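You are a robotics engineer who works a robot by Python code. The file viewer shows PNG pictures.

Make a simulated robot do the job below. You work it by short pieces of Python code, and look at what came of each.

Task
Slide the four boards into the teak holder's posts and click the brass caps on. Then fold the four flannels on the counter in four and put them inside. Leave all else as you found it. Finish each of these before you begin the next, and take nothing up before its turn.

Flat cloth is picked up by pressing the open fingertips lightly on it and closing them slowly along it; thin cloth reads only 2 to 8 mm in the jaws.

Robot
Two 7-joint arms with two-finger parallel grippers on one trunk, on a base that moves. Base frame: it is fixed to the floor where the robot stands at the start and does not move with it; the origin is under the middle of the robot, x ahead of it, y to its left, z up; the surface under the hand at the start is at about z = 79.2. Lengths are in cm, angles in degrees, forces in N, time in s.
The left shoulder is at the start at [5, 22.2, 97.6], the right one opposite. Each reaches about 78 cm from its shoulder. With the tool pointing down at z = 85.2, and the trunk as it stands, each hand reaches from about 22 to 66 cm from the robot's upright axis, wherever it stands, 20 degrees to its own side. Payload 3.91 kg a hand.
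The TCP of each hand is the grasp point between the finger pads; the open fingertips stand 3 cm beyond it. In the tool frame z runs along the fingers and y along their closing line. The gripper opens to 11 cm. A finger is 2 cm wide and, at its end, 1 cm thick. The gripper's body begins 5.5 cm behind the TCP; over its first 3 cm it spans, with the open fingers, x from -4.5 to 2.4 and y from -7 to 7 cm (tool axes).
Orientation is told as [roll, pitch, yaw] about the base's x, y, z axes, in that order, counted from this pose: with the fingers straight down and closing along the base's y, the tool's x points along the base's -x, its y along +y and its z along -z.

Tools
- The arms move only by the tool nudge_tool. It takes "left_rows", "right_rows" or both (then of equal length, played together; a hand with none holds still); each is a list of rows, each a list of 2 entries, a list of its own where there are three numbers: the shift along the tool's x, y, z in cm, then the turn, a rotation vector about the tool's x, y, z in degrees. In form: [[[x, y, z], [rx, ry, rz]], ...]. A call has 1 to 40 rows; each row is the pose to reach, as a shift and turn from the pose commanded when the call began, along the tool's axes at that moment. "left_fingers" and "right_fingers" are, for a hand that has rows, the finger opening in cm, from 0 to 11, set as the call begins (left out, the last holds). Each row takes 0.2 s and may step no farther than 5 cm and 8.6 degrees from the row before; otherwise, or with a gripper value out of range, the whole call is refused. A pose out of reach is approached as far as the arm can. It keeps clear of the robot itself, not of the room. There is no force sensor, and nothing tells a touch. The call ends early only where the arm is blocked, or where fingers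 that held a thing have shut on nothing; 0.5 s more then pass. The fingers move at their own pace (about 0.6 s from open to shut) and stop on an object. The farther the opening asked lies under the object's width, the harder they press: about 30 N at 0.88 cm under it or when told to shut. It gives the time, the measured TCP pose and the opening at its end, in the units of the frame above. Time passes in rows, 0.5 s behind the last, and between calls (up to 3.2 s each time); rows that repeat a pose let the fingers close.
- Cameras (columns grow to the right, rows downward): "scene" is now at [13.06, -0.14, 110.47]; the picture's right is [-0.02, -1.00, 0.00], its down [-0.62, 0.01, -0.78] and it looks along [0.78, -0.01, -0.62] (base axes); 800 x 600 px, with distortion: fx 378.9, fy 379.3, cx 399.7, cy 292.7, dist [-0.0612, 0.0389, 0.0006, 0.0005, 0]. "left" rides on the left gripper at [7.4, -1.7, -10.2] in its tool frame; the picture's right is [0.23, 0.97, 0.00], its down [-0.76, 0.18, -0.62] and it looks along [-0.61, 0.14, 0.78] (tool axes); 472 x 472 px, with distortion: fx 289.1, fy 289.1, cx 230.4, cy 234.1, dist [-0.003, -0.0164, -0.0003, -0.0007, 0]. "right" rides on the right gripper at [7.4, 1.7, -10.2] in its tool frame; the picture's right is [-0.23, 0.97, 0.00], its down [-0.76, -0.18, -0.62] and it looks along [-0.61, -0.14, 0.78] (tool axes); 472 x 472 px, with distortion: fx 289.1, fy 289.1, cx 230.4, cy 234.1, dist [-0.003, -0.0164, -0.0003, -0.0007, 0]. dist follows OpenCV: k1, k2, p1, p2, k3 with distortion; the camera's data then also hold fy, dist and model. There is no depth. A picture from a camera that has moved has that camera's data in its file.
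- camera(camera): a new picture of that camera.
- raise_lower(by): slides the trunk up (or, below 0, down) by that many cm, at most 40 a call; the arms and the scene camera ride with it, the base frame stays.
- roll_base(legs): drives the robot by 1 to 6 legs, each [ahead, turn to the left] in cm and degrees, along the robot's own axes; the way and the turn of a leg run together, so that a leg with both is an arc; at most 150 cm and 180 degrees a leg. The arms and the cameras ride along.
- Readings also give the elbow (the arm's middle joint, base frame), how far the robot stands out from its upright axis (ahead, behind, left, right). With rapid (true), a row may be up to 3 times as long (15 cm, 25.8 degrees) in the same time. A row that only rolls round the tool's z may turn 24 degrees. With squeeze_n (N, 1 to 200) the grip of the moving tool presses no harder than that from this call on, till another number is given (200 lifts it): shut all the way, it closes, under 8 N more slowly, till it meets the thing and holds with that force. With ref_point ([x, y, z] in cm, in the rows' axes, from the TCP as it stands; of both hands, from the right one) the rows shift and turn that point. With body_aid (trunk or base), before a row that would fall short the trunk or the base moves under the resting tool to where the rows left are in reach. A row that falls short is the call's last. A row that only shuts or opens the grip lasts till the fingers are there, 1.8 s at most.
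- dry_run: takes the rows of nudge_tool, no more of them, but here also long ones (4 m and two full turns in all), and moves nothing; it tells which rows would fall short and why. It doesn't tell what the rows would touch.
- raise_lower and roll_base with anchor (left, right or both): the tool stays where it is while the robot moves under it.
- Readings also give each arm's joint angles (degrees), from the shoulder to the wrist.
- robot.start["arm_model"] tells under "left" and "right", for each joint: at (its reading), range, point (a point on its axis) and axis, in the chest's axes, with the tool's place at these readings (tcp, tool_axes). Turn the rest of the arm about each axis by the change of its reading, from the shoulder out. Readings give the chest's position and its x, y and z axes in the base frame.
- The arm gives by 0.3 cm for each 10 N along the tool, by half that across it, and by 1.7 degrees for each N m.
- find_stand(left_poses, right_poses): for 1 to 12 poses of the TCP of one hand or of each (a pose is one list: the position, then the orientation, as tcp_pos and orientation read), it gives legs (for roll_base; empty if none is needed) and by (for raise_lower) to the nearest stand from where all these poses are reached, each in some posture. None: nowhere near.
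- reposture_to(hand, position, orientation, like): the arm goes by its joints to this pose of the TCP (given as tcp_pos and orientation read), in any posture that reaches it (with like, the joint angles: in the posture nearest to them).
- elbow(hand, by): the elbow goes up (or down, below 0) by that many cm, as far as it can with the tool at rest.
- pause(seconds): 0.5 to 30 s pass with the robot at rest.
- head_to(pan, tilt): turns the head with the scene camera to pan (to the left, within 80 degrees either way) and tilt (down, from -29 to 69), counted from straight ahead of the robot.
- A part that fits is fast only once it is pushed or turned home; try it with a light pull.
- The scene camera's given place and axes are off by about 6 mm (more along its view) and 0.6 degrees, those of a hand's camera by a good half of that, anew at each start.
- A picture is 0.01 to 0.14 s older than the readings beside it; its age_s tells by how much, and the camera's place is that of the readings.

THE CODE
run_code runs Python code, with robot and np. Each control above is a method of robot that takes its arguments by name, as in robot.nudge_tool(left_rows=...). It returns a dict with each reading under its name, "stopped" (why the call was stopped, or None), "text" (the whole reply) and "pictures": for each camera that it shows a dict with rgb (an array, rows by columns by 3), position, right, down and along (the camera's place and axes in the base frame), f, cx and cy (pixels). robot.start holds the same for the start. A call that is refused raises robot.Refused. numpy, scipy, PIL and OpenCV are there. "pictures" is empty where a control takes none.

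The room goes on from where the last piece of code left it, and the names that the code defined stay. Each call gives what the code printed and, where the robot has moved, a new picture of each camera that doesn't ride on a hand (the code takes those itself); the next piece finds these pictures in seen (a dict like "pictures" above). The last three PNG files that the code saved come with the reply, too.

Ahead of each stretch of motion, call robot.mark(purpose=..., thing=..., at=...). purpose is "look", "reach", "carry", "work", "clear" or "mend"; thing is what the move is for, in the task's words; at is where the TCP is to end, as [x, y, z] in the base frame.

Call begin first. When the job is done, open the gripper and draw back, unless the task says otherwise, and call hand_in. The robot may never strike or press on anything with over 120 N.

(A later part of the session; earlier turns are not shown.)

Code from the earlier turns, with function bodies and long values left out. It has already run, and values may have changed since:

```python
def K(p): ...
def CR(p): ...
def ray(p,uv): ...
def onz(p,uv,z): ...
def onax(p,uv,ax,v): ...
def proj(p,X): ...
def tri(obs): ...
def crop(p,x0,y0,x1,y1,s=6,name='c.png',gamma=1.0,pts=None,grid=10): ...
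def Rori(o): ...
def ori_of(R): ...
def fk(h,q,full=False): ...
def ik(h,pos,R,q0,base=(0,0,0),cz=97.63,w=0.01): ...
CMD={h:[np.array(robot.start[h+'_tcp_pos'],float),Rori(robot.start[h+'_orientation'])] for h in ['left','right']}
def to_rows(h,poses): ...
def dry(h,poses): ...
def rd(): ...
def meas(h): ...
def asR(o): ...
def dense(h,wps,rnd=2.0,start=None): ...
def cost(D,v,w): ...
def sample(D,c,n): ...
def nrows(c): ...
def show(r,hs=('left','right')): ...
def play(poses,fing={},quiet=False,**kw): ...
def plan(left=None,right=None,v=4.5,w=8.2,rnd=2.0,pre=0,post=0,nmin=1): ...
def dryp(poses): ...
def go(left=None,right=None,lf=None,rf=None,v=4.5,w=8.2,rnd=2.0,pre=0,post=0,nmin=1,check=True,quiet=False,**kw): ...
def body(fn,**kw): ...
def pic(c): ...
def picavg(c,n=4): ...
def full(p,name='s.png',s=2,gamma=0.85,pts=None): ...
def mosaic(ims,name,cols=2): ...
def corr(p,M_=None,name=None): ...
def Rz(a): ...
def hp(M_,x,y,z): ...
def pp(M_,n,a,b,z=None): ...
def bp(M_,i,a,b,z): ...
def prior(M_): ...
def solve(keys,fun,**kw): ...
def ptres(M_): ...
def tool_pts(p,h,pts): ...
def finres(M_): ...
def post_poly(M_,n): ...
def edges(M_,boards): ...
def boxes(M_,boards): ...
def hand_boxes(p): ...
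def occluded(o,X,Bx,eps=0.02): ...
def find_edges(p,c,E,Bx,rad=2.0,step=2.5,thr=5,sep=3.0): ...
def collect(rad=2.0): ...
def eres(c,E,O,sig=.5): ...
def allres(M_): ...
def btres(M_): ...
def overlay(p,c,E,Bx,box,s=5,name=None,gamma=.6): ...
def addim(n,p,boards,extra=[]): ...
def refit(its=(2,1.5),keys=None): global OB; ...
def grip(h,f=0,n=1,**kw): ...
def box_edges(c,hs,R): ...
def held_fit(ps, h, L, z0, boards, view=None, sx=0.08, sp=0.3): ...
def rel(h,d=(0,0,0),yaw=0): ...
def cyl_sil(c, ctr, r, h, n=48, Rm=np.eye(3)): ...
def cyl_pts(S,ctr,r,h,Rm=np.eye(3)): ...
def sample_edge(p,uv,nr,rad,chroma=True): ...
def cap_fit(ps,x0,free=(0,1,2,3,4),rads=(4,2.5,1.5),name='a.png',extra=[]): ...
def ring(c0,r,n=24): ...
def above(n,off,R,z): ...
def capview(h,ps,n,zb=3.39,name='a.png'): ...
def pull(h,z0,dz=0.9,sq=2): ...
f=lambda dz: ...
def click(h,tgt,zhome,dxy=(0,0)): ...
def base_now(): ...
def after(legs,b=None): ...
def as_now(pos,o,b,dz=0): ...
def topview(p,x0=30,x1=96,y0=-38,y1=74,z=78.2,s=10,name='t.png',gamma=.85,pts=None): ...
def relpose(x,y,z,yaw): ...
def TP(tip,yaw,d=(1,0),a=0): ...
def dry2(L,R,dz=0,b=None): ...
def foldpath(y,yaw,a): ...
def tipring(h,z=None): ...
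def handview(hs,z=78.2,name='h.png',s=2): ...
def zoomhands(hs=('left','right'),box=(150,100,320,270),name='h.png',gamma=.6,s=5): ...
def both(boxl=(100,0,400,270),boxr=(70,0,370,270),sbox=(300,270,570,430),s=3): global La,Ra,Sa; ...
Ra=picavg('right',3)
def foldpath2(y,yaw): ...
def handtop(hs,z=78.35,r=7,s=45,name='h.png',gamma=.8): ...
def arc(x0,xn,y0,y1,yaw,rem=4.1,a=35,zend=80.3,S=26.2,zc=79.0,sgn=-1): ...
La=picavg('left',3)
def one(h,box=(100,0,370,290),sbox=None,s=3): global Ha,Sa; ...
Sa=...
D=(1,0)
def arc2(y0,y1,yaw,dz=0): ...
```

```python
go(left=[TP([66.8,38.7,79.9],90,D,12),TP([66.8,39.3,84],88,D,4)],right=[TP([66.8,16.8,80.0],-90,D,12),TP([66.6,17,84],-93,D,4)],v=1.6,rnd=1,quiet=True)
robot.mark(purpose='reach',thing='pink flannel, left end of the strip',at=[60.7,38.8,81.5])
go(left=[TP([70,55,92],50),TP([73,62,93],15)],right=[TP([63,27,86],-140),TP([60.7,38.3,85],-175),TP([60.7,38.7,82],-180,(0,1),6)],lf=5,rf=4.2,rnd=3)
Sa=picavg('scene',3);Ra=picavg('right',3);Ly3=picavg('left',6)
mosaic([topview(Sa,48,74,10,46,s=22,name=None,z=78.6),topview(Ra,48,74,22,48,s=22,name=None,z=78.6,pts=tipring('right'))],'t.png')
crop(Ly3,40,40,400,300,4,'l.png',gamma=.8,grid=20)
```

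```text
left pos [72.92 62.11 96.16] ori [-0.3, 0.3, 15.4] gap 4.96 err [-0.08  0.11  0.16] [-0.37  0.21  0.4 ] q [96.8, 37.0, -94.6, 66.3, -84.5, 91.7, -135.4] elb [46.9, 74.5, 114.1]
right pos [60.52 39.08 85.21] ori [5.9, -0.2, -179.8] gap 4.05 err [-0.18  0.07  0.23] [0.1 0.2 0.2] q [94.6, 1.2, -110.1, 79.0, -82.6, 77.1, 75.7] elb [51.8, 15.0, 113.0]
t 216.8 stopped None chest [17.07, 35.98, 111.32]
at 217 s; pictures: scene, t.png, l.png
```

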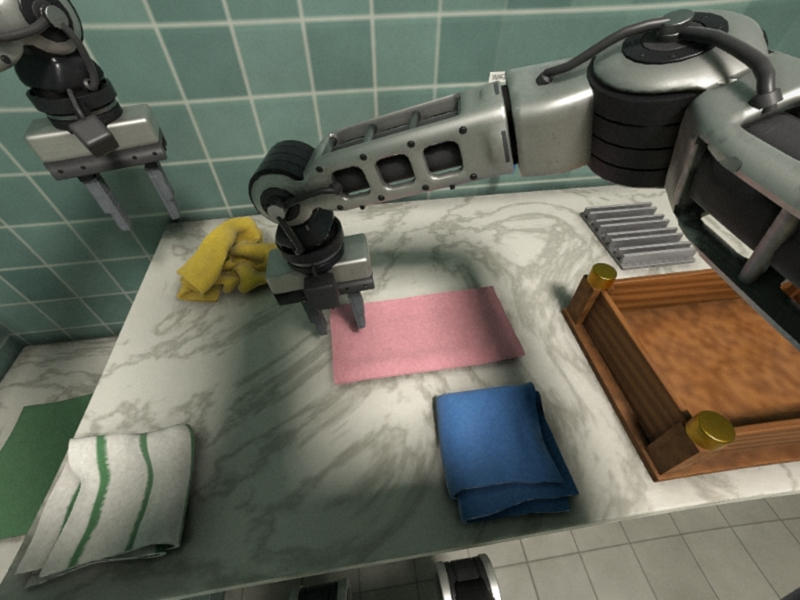

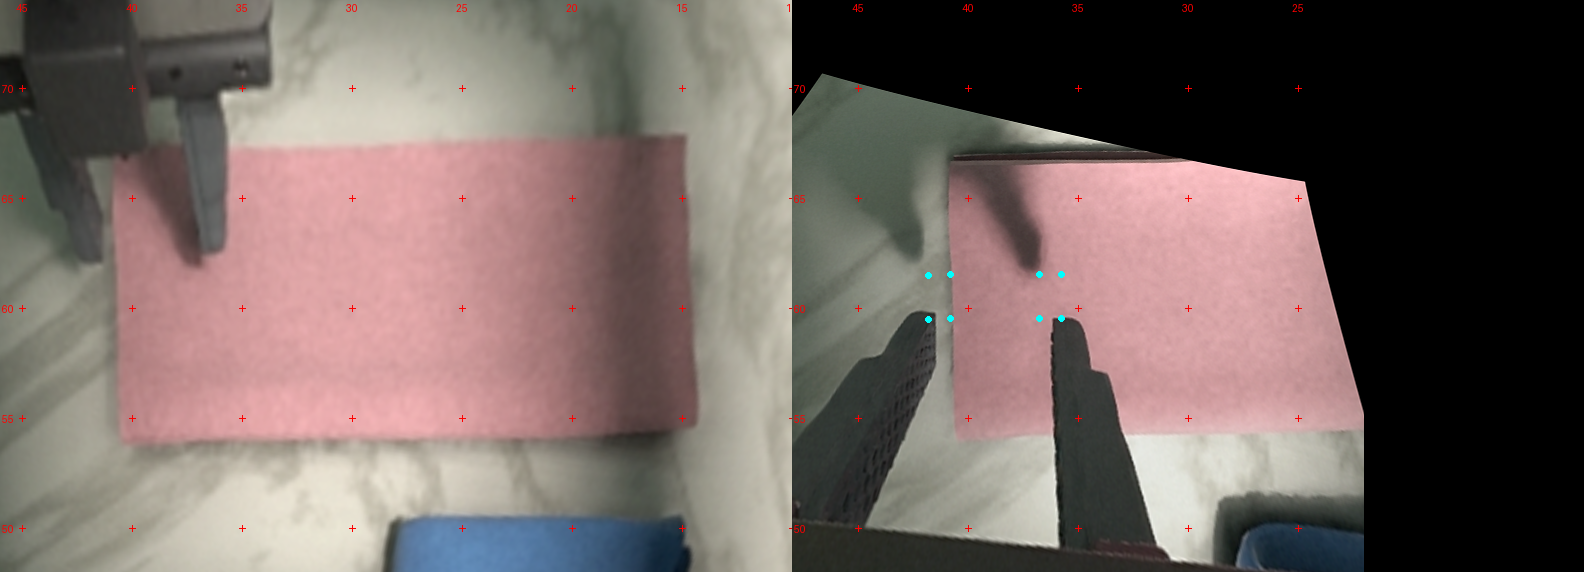

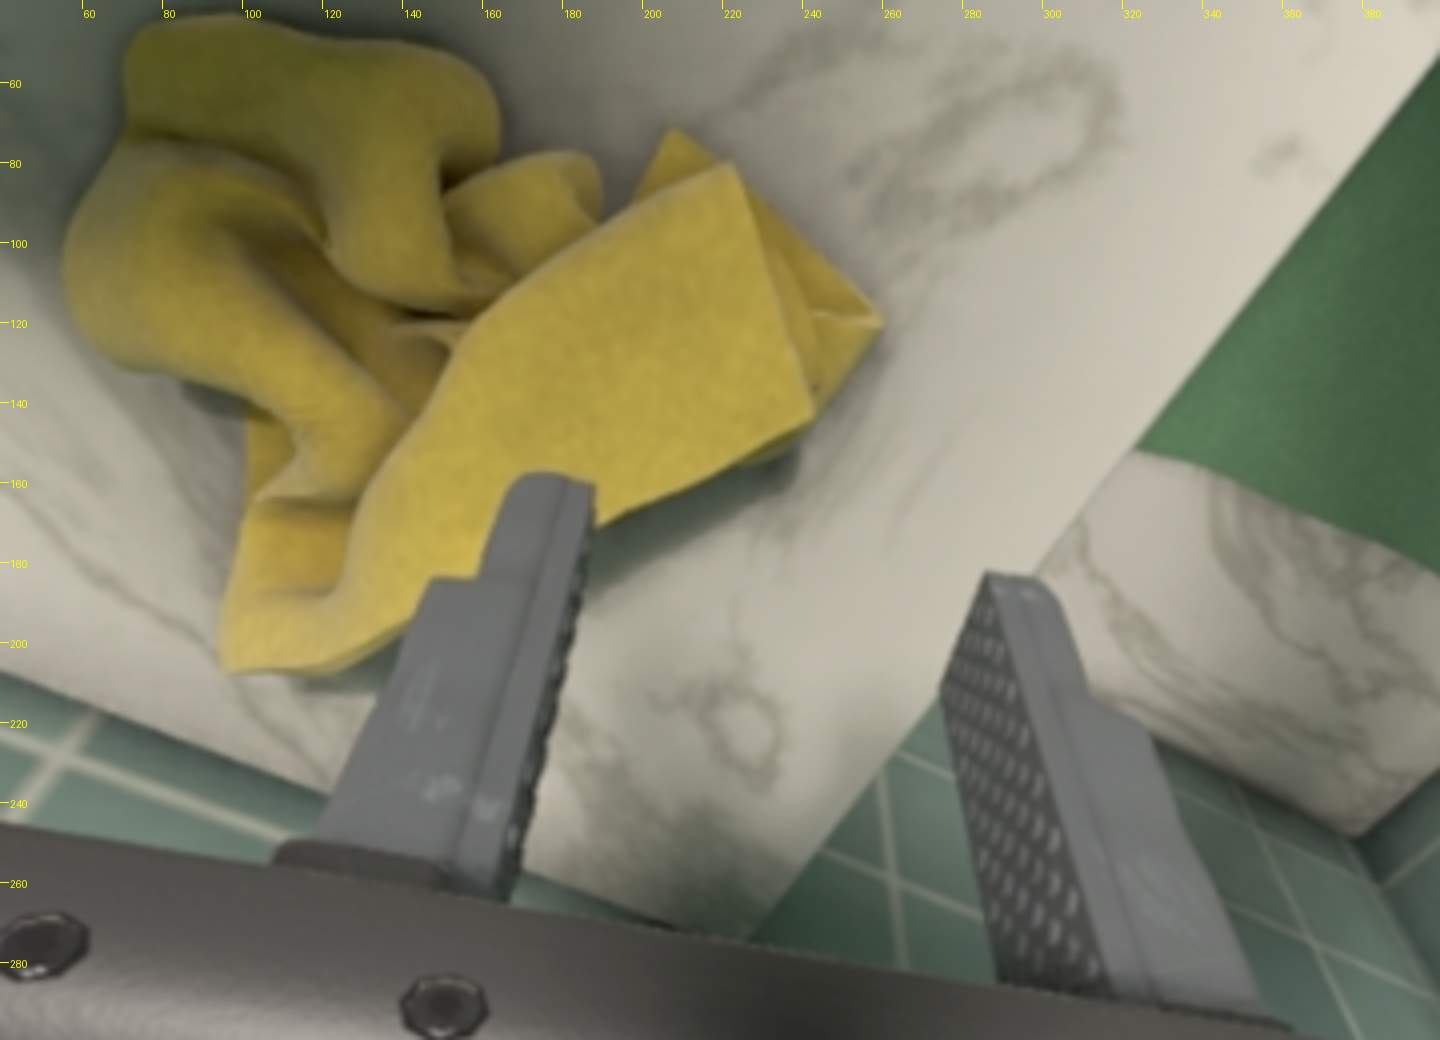

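```python
go(right=[TP([60.8,38.8,79.6],-180,(0,1),10),TP([60.8,38.8,78.05],-180,(0,1),10)],v=1.3,rnd=.5)
grip('right',0,squeeze_n=20)
one('right')
topview(Sa,48,74,8,46,s=22,name='t.png',z=78.6)
```

```text
right pos [60.63 39.34 81.48] ori [9.9, -0.1, -179.8] gap 4.01 err [-0.17  0.02  0.48] [0.1 0.1 0.2] q [90.6, -3.4, -113.5, 72.9, -84.6, 77.3, 75.2] elb [51.7, 17.3, 110.8]
t 218.4 stopped None chest [17.03, 35.96, 111.33]
right pos [60.7  39.31 81.44] ori [10.2, 0.2, -179.9] gap 1.28 err [-0.1  -0.01  0.44] [-0.2 -0.2  0.1] q [90.6, -3.6, -113.7, 72.8, -84.8, 77.4, 75.4] elb [51.7, 17.4, 110.8]
t 219.7 stopped None chest [17.04, 35.97, 111.32]
at 220 s; pictures: scene, h.png, t.png
```

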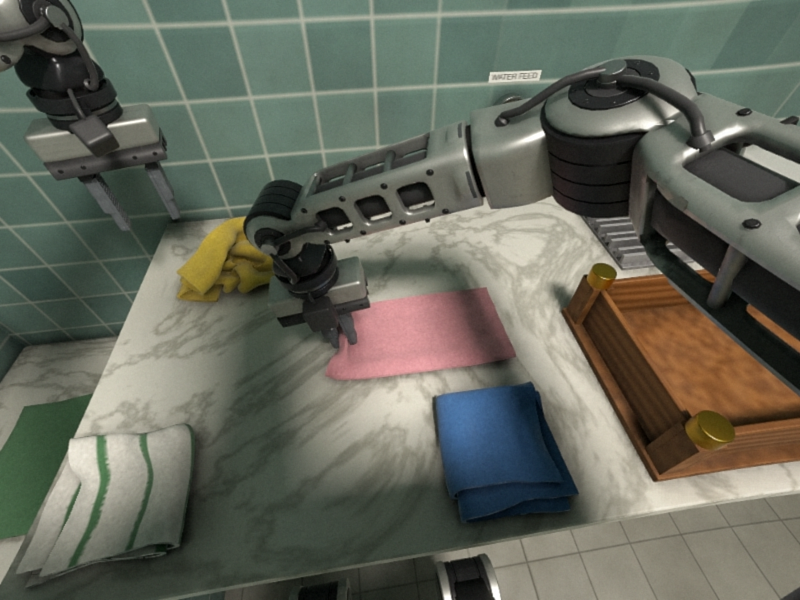

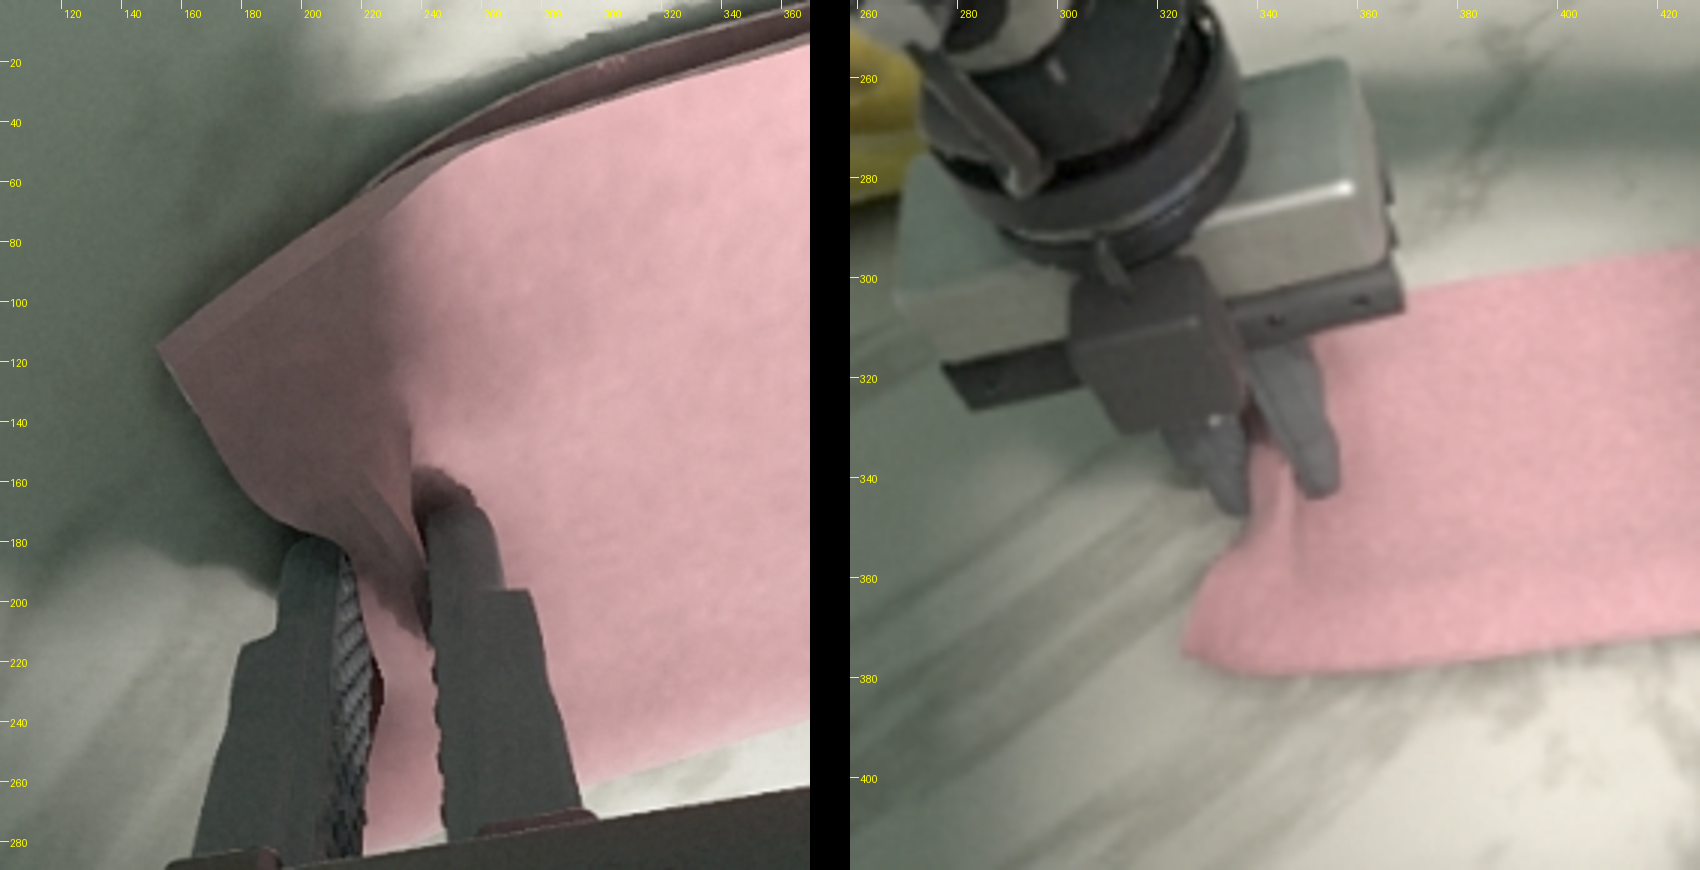

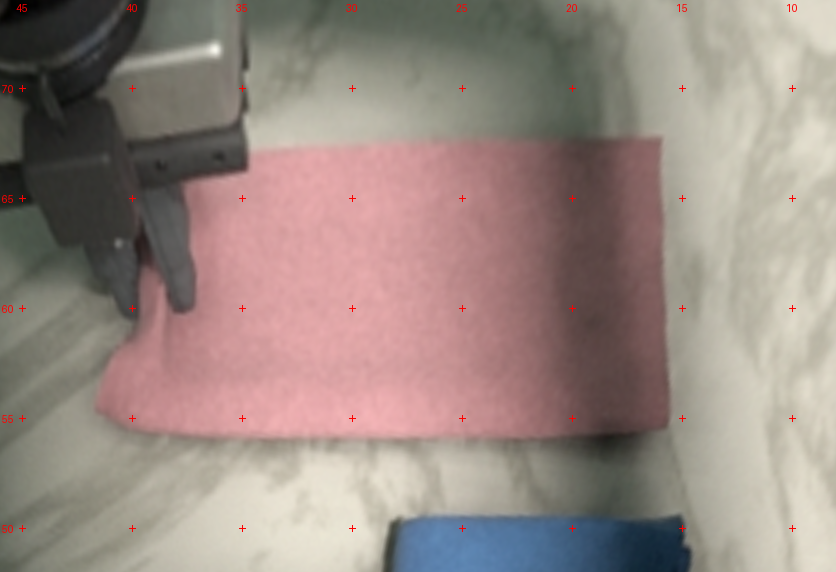

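```python
robot.mark(purpose='work',thing='fold the pink flannel in four',at=[61.1,17.5,83.7])
D=(0,-1)
go(right=[TP([60.8,38.4,80.5],-180,D,-6),TP([60.8,36,84.5],-180,D,3),TP([60.9,30,87.6],-180,D,12),TP([61,24.5,86.3],-180,D,19),TP([61.1,21,83.5],-180,D,22),TP([61.2,18.7,80.9],-180,D,22)],v=2.2,rnd=1.5)
one('right',box=(60,0,400,290))
topview(Sa,48,74,8,46,s=22,name='t.png',z=78.8)
```

```text
right pos [61.08 17.57 83.87] ori [-22.1, 0.0, -179.9] gap 1.19 err [-0.12 -0.01  0.19] [0.1 0.  0.1] q [87.4, 53.2, -105.1, 100.9, -77.8, 57.8, 41.3] elb [41.4, -8.9, 109.9]
t 223.2 stopped None chest [17.07, 35.98, 111.26]
at 223 s; pictures: scene, t.png
```

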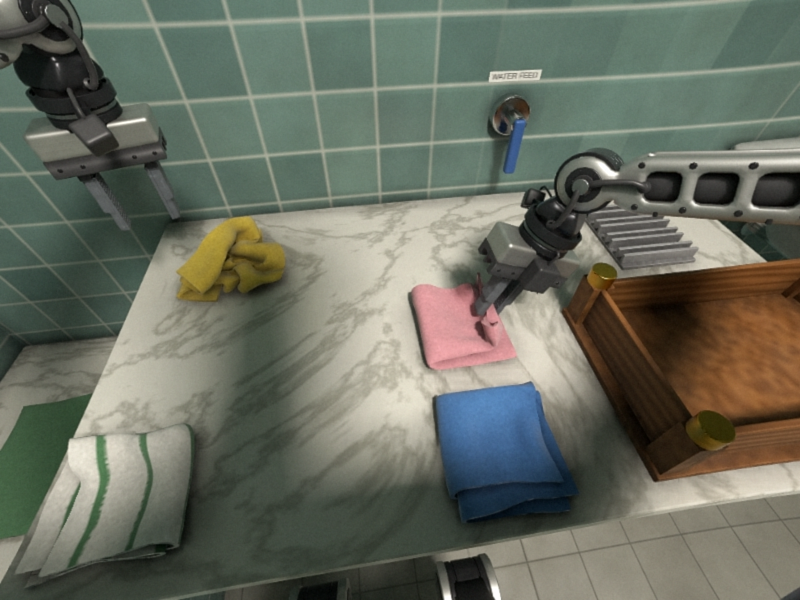

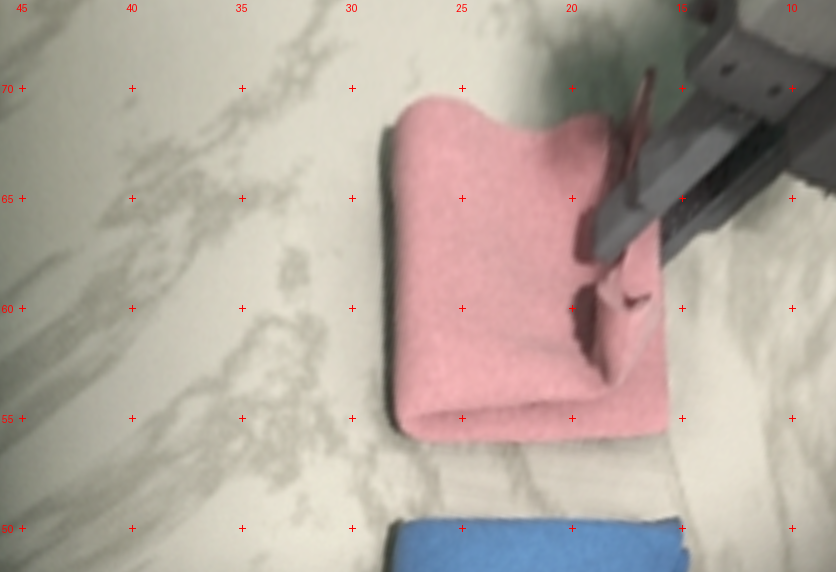

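```python
robot.mark(purpose='clear',thing='pink flannel',at=[61.2,14.5,87])
grip('right',4,squeeze_n=200)
one('right',box=(60,0,400,290))
```

```text
right pos [61.09 17.57 83.88] ori [-22.1, 0.0, -179.9] gap 4.0 err [-0.11 -0.01  0.2 ] [0.1 0.  0.1] q [87.4, 53.2, -105.1, 100.9, -77.8, 57.8, 41.3] elb [41.4, -8.9, 109.9]
t 223.7 stopped None chest [17.07, 35.98, 111.26]
at 224 s; pictures: scene
```

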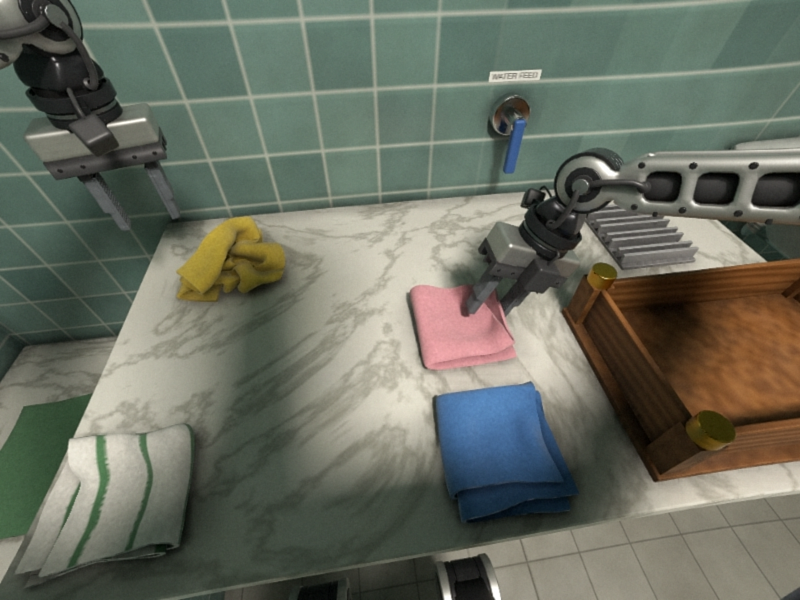

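```python
robot.mark(purpose='clear',thing='pink flannel',at=[61.2,15.5,89])
r=go(right=[TP([61.2,15.2,80.8],-180,(0,-1),0),TP([61.2,15.5,86],-180)],v=1.6,rnd=1)
print(rd())
S=picavg('scene',3); full(S,'s.png')
topview(S,34,94,5,75,78.35,12,'t.png',0.8)
Rr=pic('right'); full(Rr,'r.png')
```

```text
right pos [61.09 15.46 89.22] ori [-0.3, -0.2, -180.0] gap 4.0 err [-0.11 -0.04  0.22] [ 0.3  0.2 -0. ] q [100.6, 46.8, -109.4, 103.9, -85.3, 76.9, 55.3] elb [43.6, -6.6, 114.5]
t 225.6 stopped None chest [17.07, 35.98, 111.21]
{'stopped': None, 'text': "t: 225.6\nleft_tcp_pos: [72.91, 62.1, 96.17]\nleft_orientation: [-0.2, 0.3, 15.5]\nleft_finger_gap: 4.96\nleft_joint angles: [98.1, 36.9, -96.8, 66.3, -82.9, 90.9, -135.4]\nleft_elbow: [46.9, 74.5, 114.5]\nright_tcp_pos: [61.09, 15.46, 89.22]\nright_orientation: [-0.3, -0.2, -180.0]\nright_finger_gap: 4.0\nright_joint angles: [100.6, 46.8, -109.4, 103.9, -85.3, 76.9, 55.3]\nright_elbow: [43.6, -6.6, 114.5]\nright joints allow a turn about the tool's z of: [120.0, -220.0]\ntrunk travel left (down, up): [-35.5, 12.7]\nrobot x, y, heading: [17.2, 36.14, -0.2]\nstands out: [61.0, 29.0, 45.0, 50.0]\nchest position: [17.07, 35.98, 111.21]\nchest axes: [[1.0, 0.0, 0.0001], [0.0, 1.0, 0.0], [-0.0001, 0.0, 1.0]]\nhead pan, tilt: [-7.9, 48.0]", 't': 225.6, 'left_tcp_pos': [72.91, 62.1, 96.17], 'left_orientation': [-0.2, 0.3, 15.5], 'left_finger_gap': 4.96, 'left_joint angles': [98.1, 36.9, -96.8, 66.3, -82.9, 90.9, -135.4], 'left_elbow': [46.9, 74.5, 114.5], 'right_tcp_pos': [61.09, 15.46, 89.22], 'right_orientation': [-0.3, -0.2, -180.0], 'right_finger_gap': 4.0, 'right_joint angles': [100.6, 46.8, -109.4, 103.9, -85.3, 76.9, 55.3], 'right_elbow': [43.6, -6.6, 114.5], "right joints allow a turn about the tool's z of": [120.0, -220.0],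 'trunk travel left (down, up)': [-35.5, 12.7], 'robot x, y, heading': [17.2, 36.14, -0.2], 'stands out': [61.0, 29.0, 45.0, 50.0], 'chest position': [17.07, 35.98, 111.21], 'chest axes': [[1.0, 0.0, 0.0001], [0.0, 1.0, 0.0], [-0.0001, 0.0, 1.0]], 'head pan, tilt': [-7.9, 48.0], 'pictures': {}}
at 226 s; pictures: scene, s.png, t.png, r.png
```

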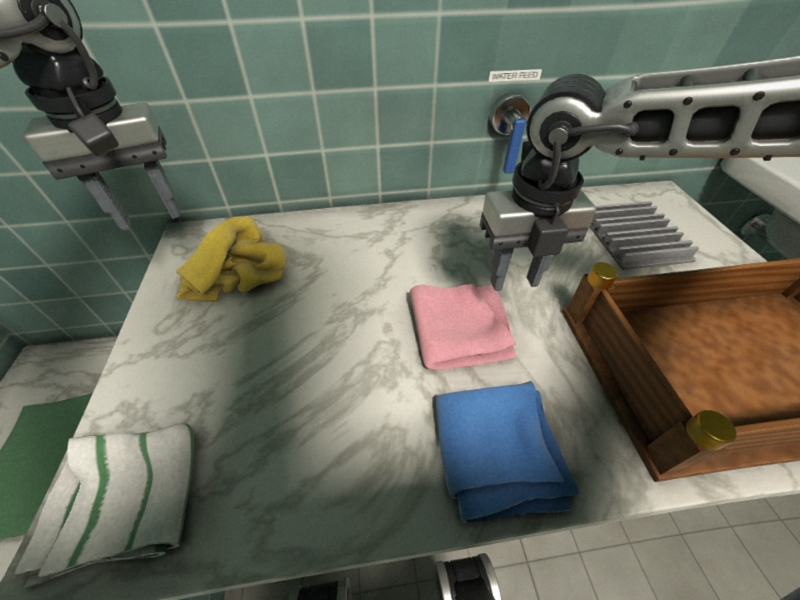

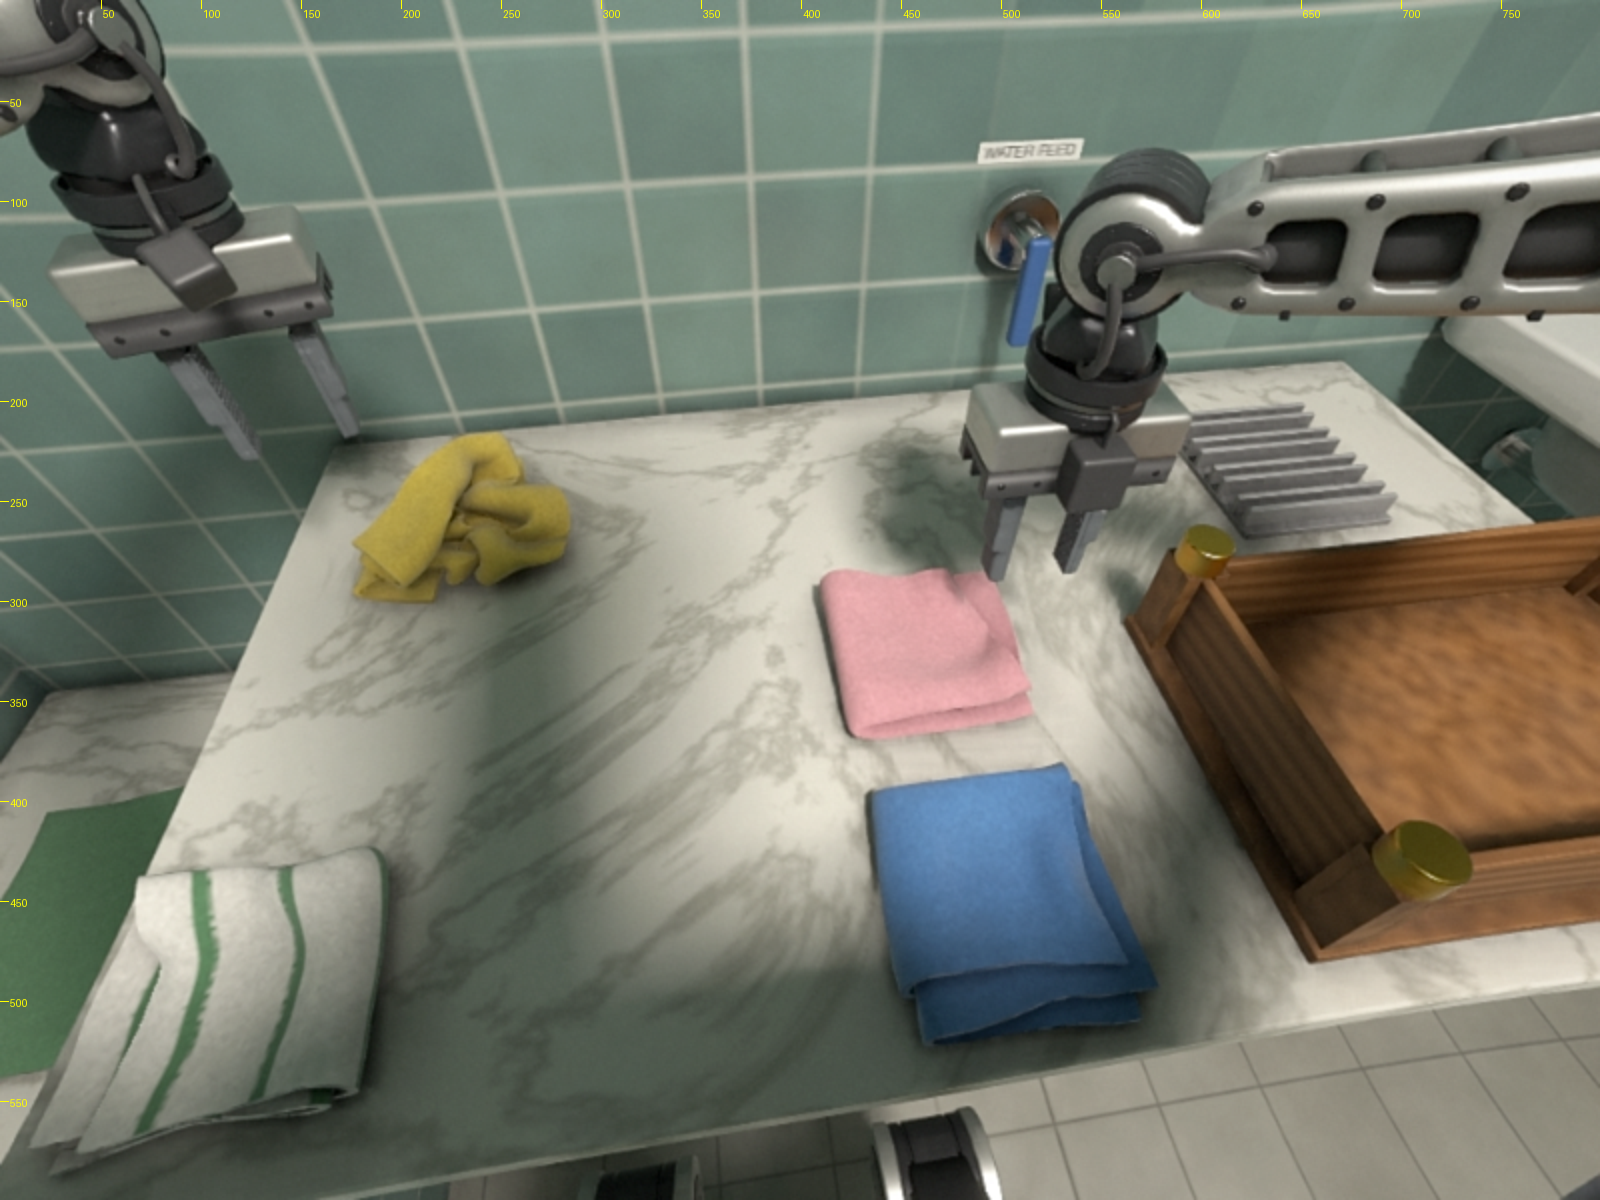

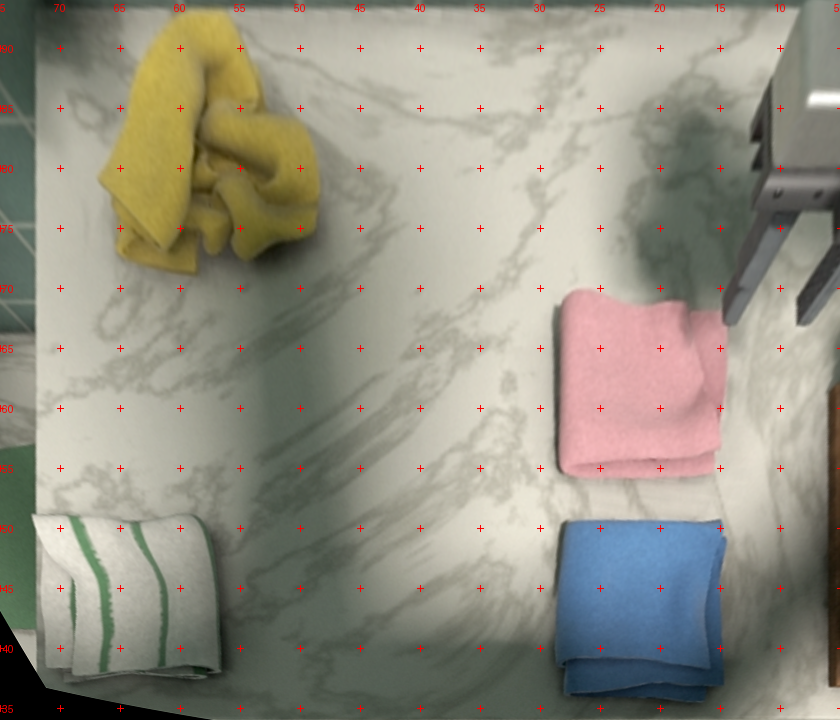

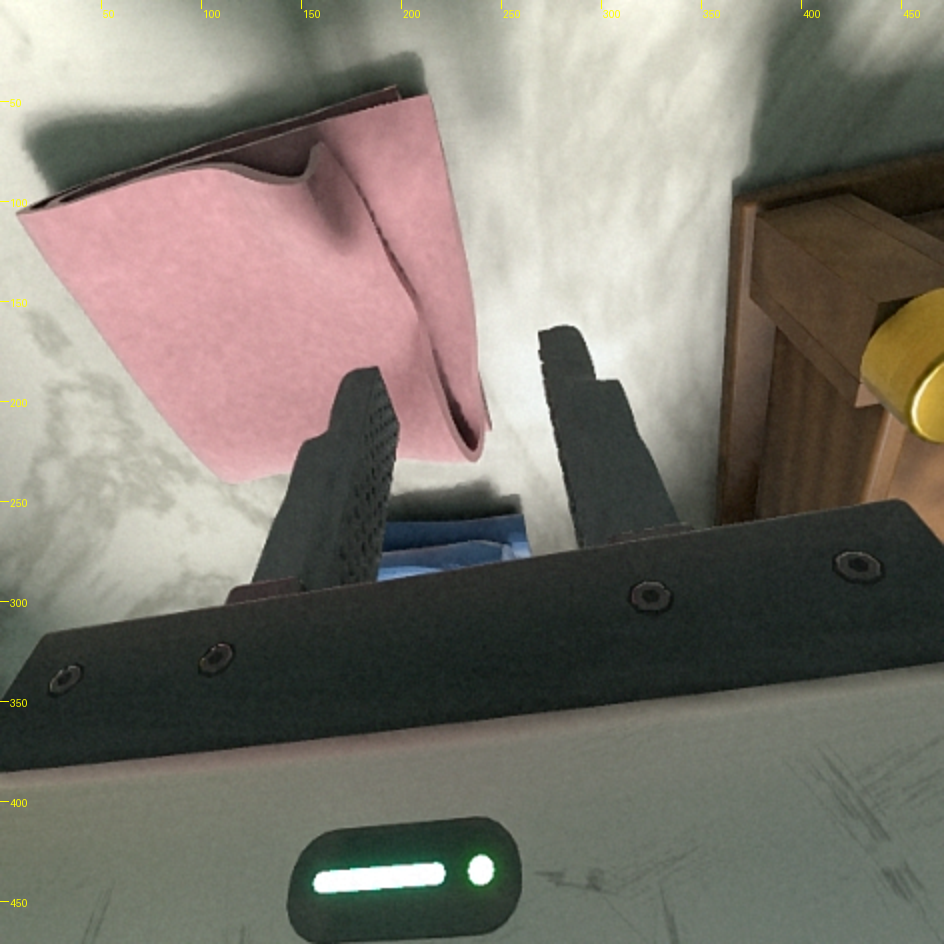

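```python
Rr=picavg('right',3)
crop(Rr,0,20,270,260,4,'r.png',0.8)
Ly4=picavg('left',3)
full(Ly4,'l.png')
crop(S,160,200,300,320,7,'s.png',0.8)
import inspect
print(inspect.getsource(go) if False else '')
```

```text
at 226 s; pictures: r.png, l.png, s.png
```

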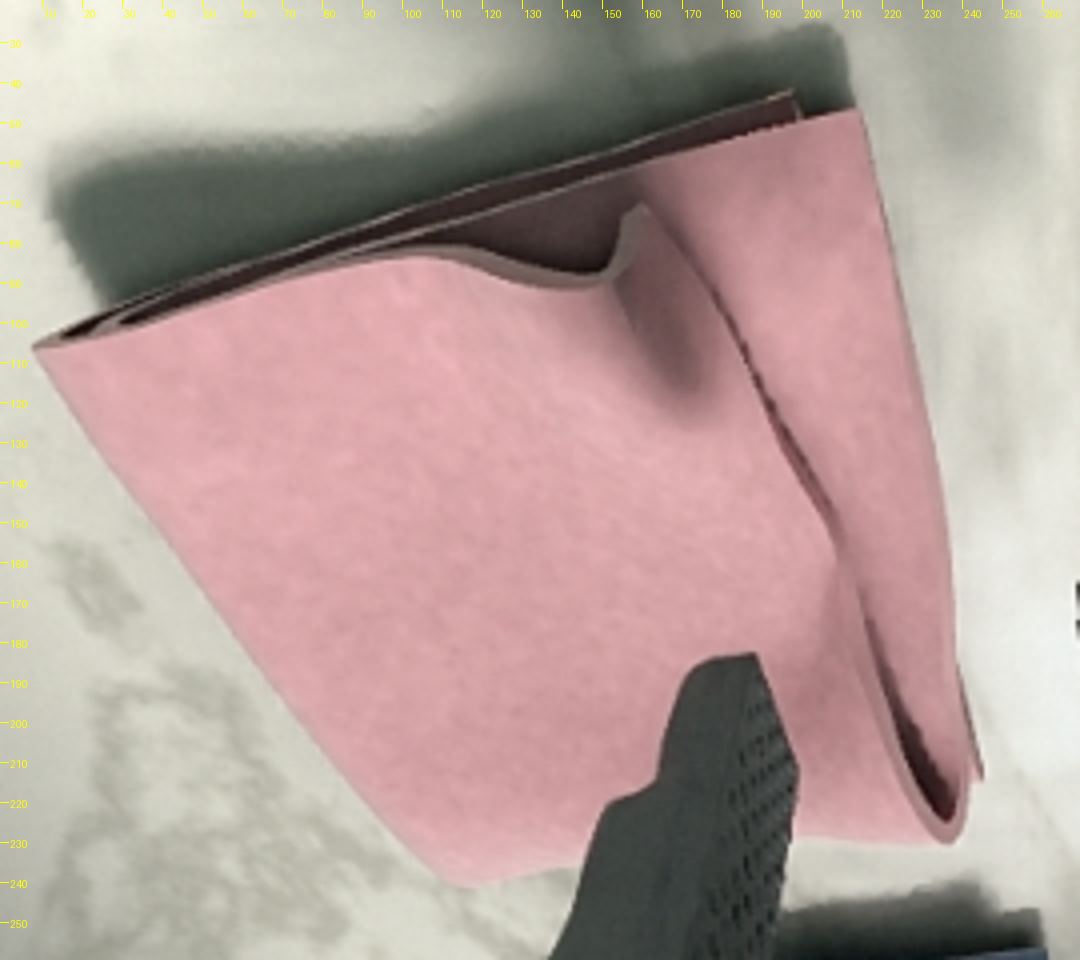

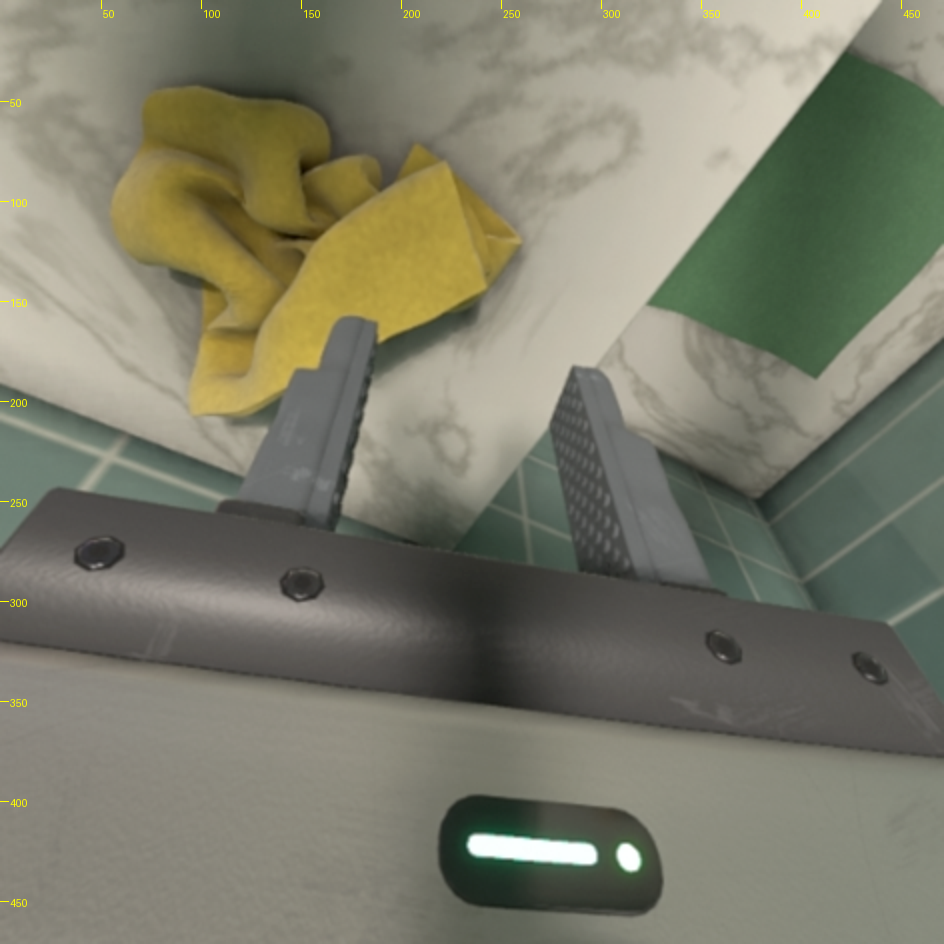

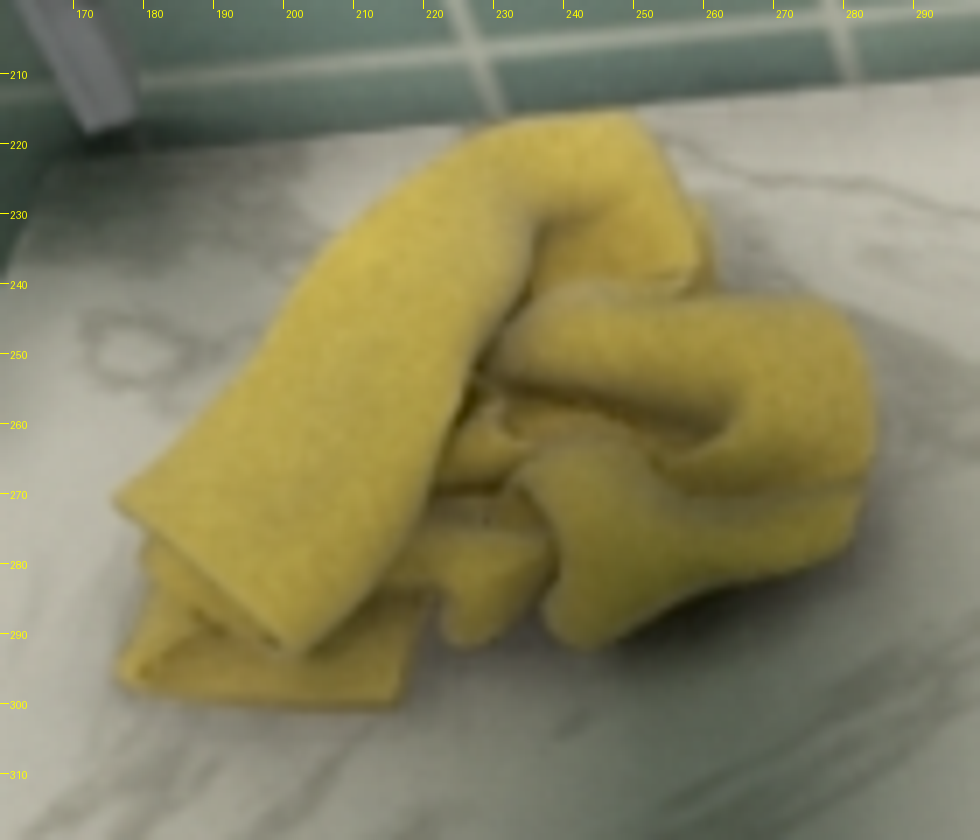

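```python
Ly4=picavg('left',8); S=picavg('scene',8)
crop(Ly4,40,30,280,220,5,'l.png',0.8)
crop(Ly4,170,55,275,170,9,'l2.png',0.9)
cs,cl=corr(S),corr(Ly4)
for n,a,b in [('A',(176,270.5),(243,143)),('B',(202,292.5),(222,80)),('C',(216.5,300),(207,71)),('D',(176.5,296),(261,120)),('E',(249,215.5),(95,207))]:
    print(n,tri([(cs,a),(cl,b)]))
```

```text
A (array([73.8 , 63.49, 83.05]), [array([-0.2,  0.1]), array([-0.3,  0. ])])
B (array([70.87, 59.89, 80.68]), [array([-0.1,  0.1]), array([-0.3,  0. ])])
C (array([71.28, 58.59, 78.29]), [array([ 0.1, -0. ]), array([ 0.1, -0. ])])
D (array([72.36, 64.75, 79.03]), [array([-0.,  0.]), array([-0., -0.])])
E (array([86.41, 54.07, 82.95]), [array([-0.1,  0.1]), array([-0.3,  0.2])])
at 226 s; pictures: l.png, l2.png
```

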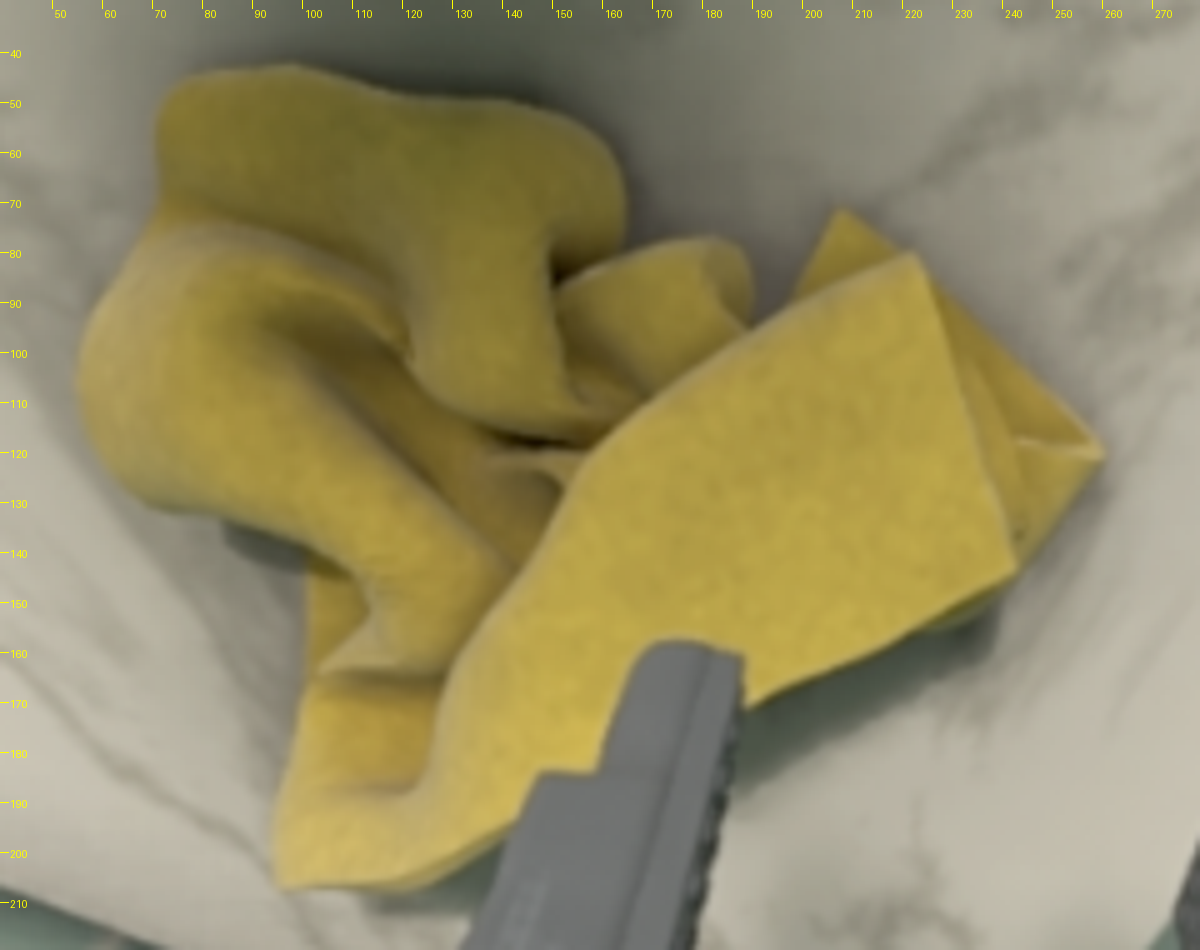

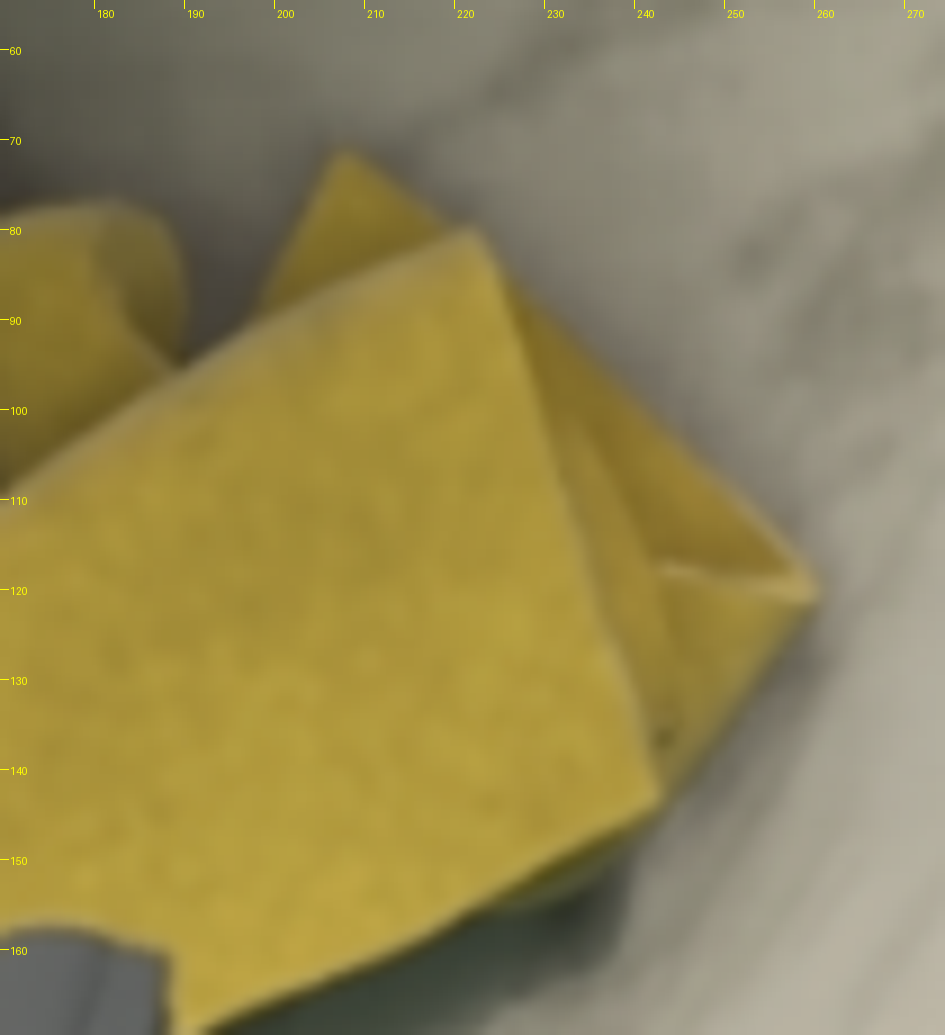

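```python
import cv2
def ymask(p):
    a=p['rgb'].astype(float)
    v=(np.minimum(a[...,0],a[...,1])-a[...,2])/(a.sum(-1)/3+1)
    return v
for nm in ['Ly1','Ly2','Ly3','L2','S19','S17','S1']:
    p=globals()[nm]; c=corr(p)
    print(nm,np.round(p['position'],1), np.round(proj(c,[73.8,63.5,83.05]),0))
P={'A':[73.8,63.49,83.05],'B':[70.87,59.89,80.68],'C':[71.28,58.59,78.29],'D':[72.36,64.75,79.03]}
ims=[]
from PIL import Image
for nm in ['Ly1','Ly2','L2','S17']:
    p=globals()[nm]; c=corr(p)
    u,v=np.array(proj(c,[75,61,81])).ravel()[:2]
    d=np.linalg.norm(np.array(p['position'])-[75,61,81]); hw=int(p['f']*10/d)
    s=max(2,int(round(350/hw)))
    try:
        crop(p,max(0,int(u-hw)),max(0,int(v-hw)),int(u+hw),int(v+hw),s,nm+'.png',0.8)
        ims.append(Image.open(nm+'.png').copy())
    except Exception as e: print(nm,e)
W=max(i.size[0] for i in ims);H=max(i.size[1] for i in ims)
M=Image.new('RGB',(2*W,2*H))
for k,i in enumerate(ims): M.paste(i,((k%2)*W,(k//2)*H))
import os
for nm in ['Ly1','Ly2','L2','S17']:
    if os.path.exists(nm+'.png'): os.remove(nm+'.png')
M.save('m.png')
```

```text
Ly1 [70.  38.4 96.6] [[296. 353.]]
Ly2 [75.3 36.2 96.2] [[417. 342.]]
Ly3 [ 66.3  58.6 106.4] [[243. 143.]]
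L2 [ 64.9  22.2 111.5] [[546. 203.]]
S19 [ 16.6  34.  114.1] [[165. 178.]]
S17 [ 21.6   2.1 114. ] [[152. 137.]]
S1 [ 11.1   5.6 110.5] [[369. 152.]]
at 226 s; pictures: m.png
```

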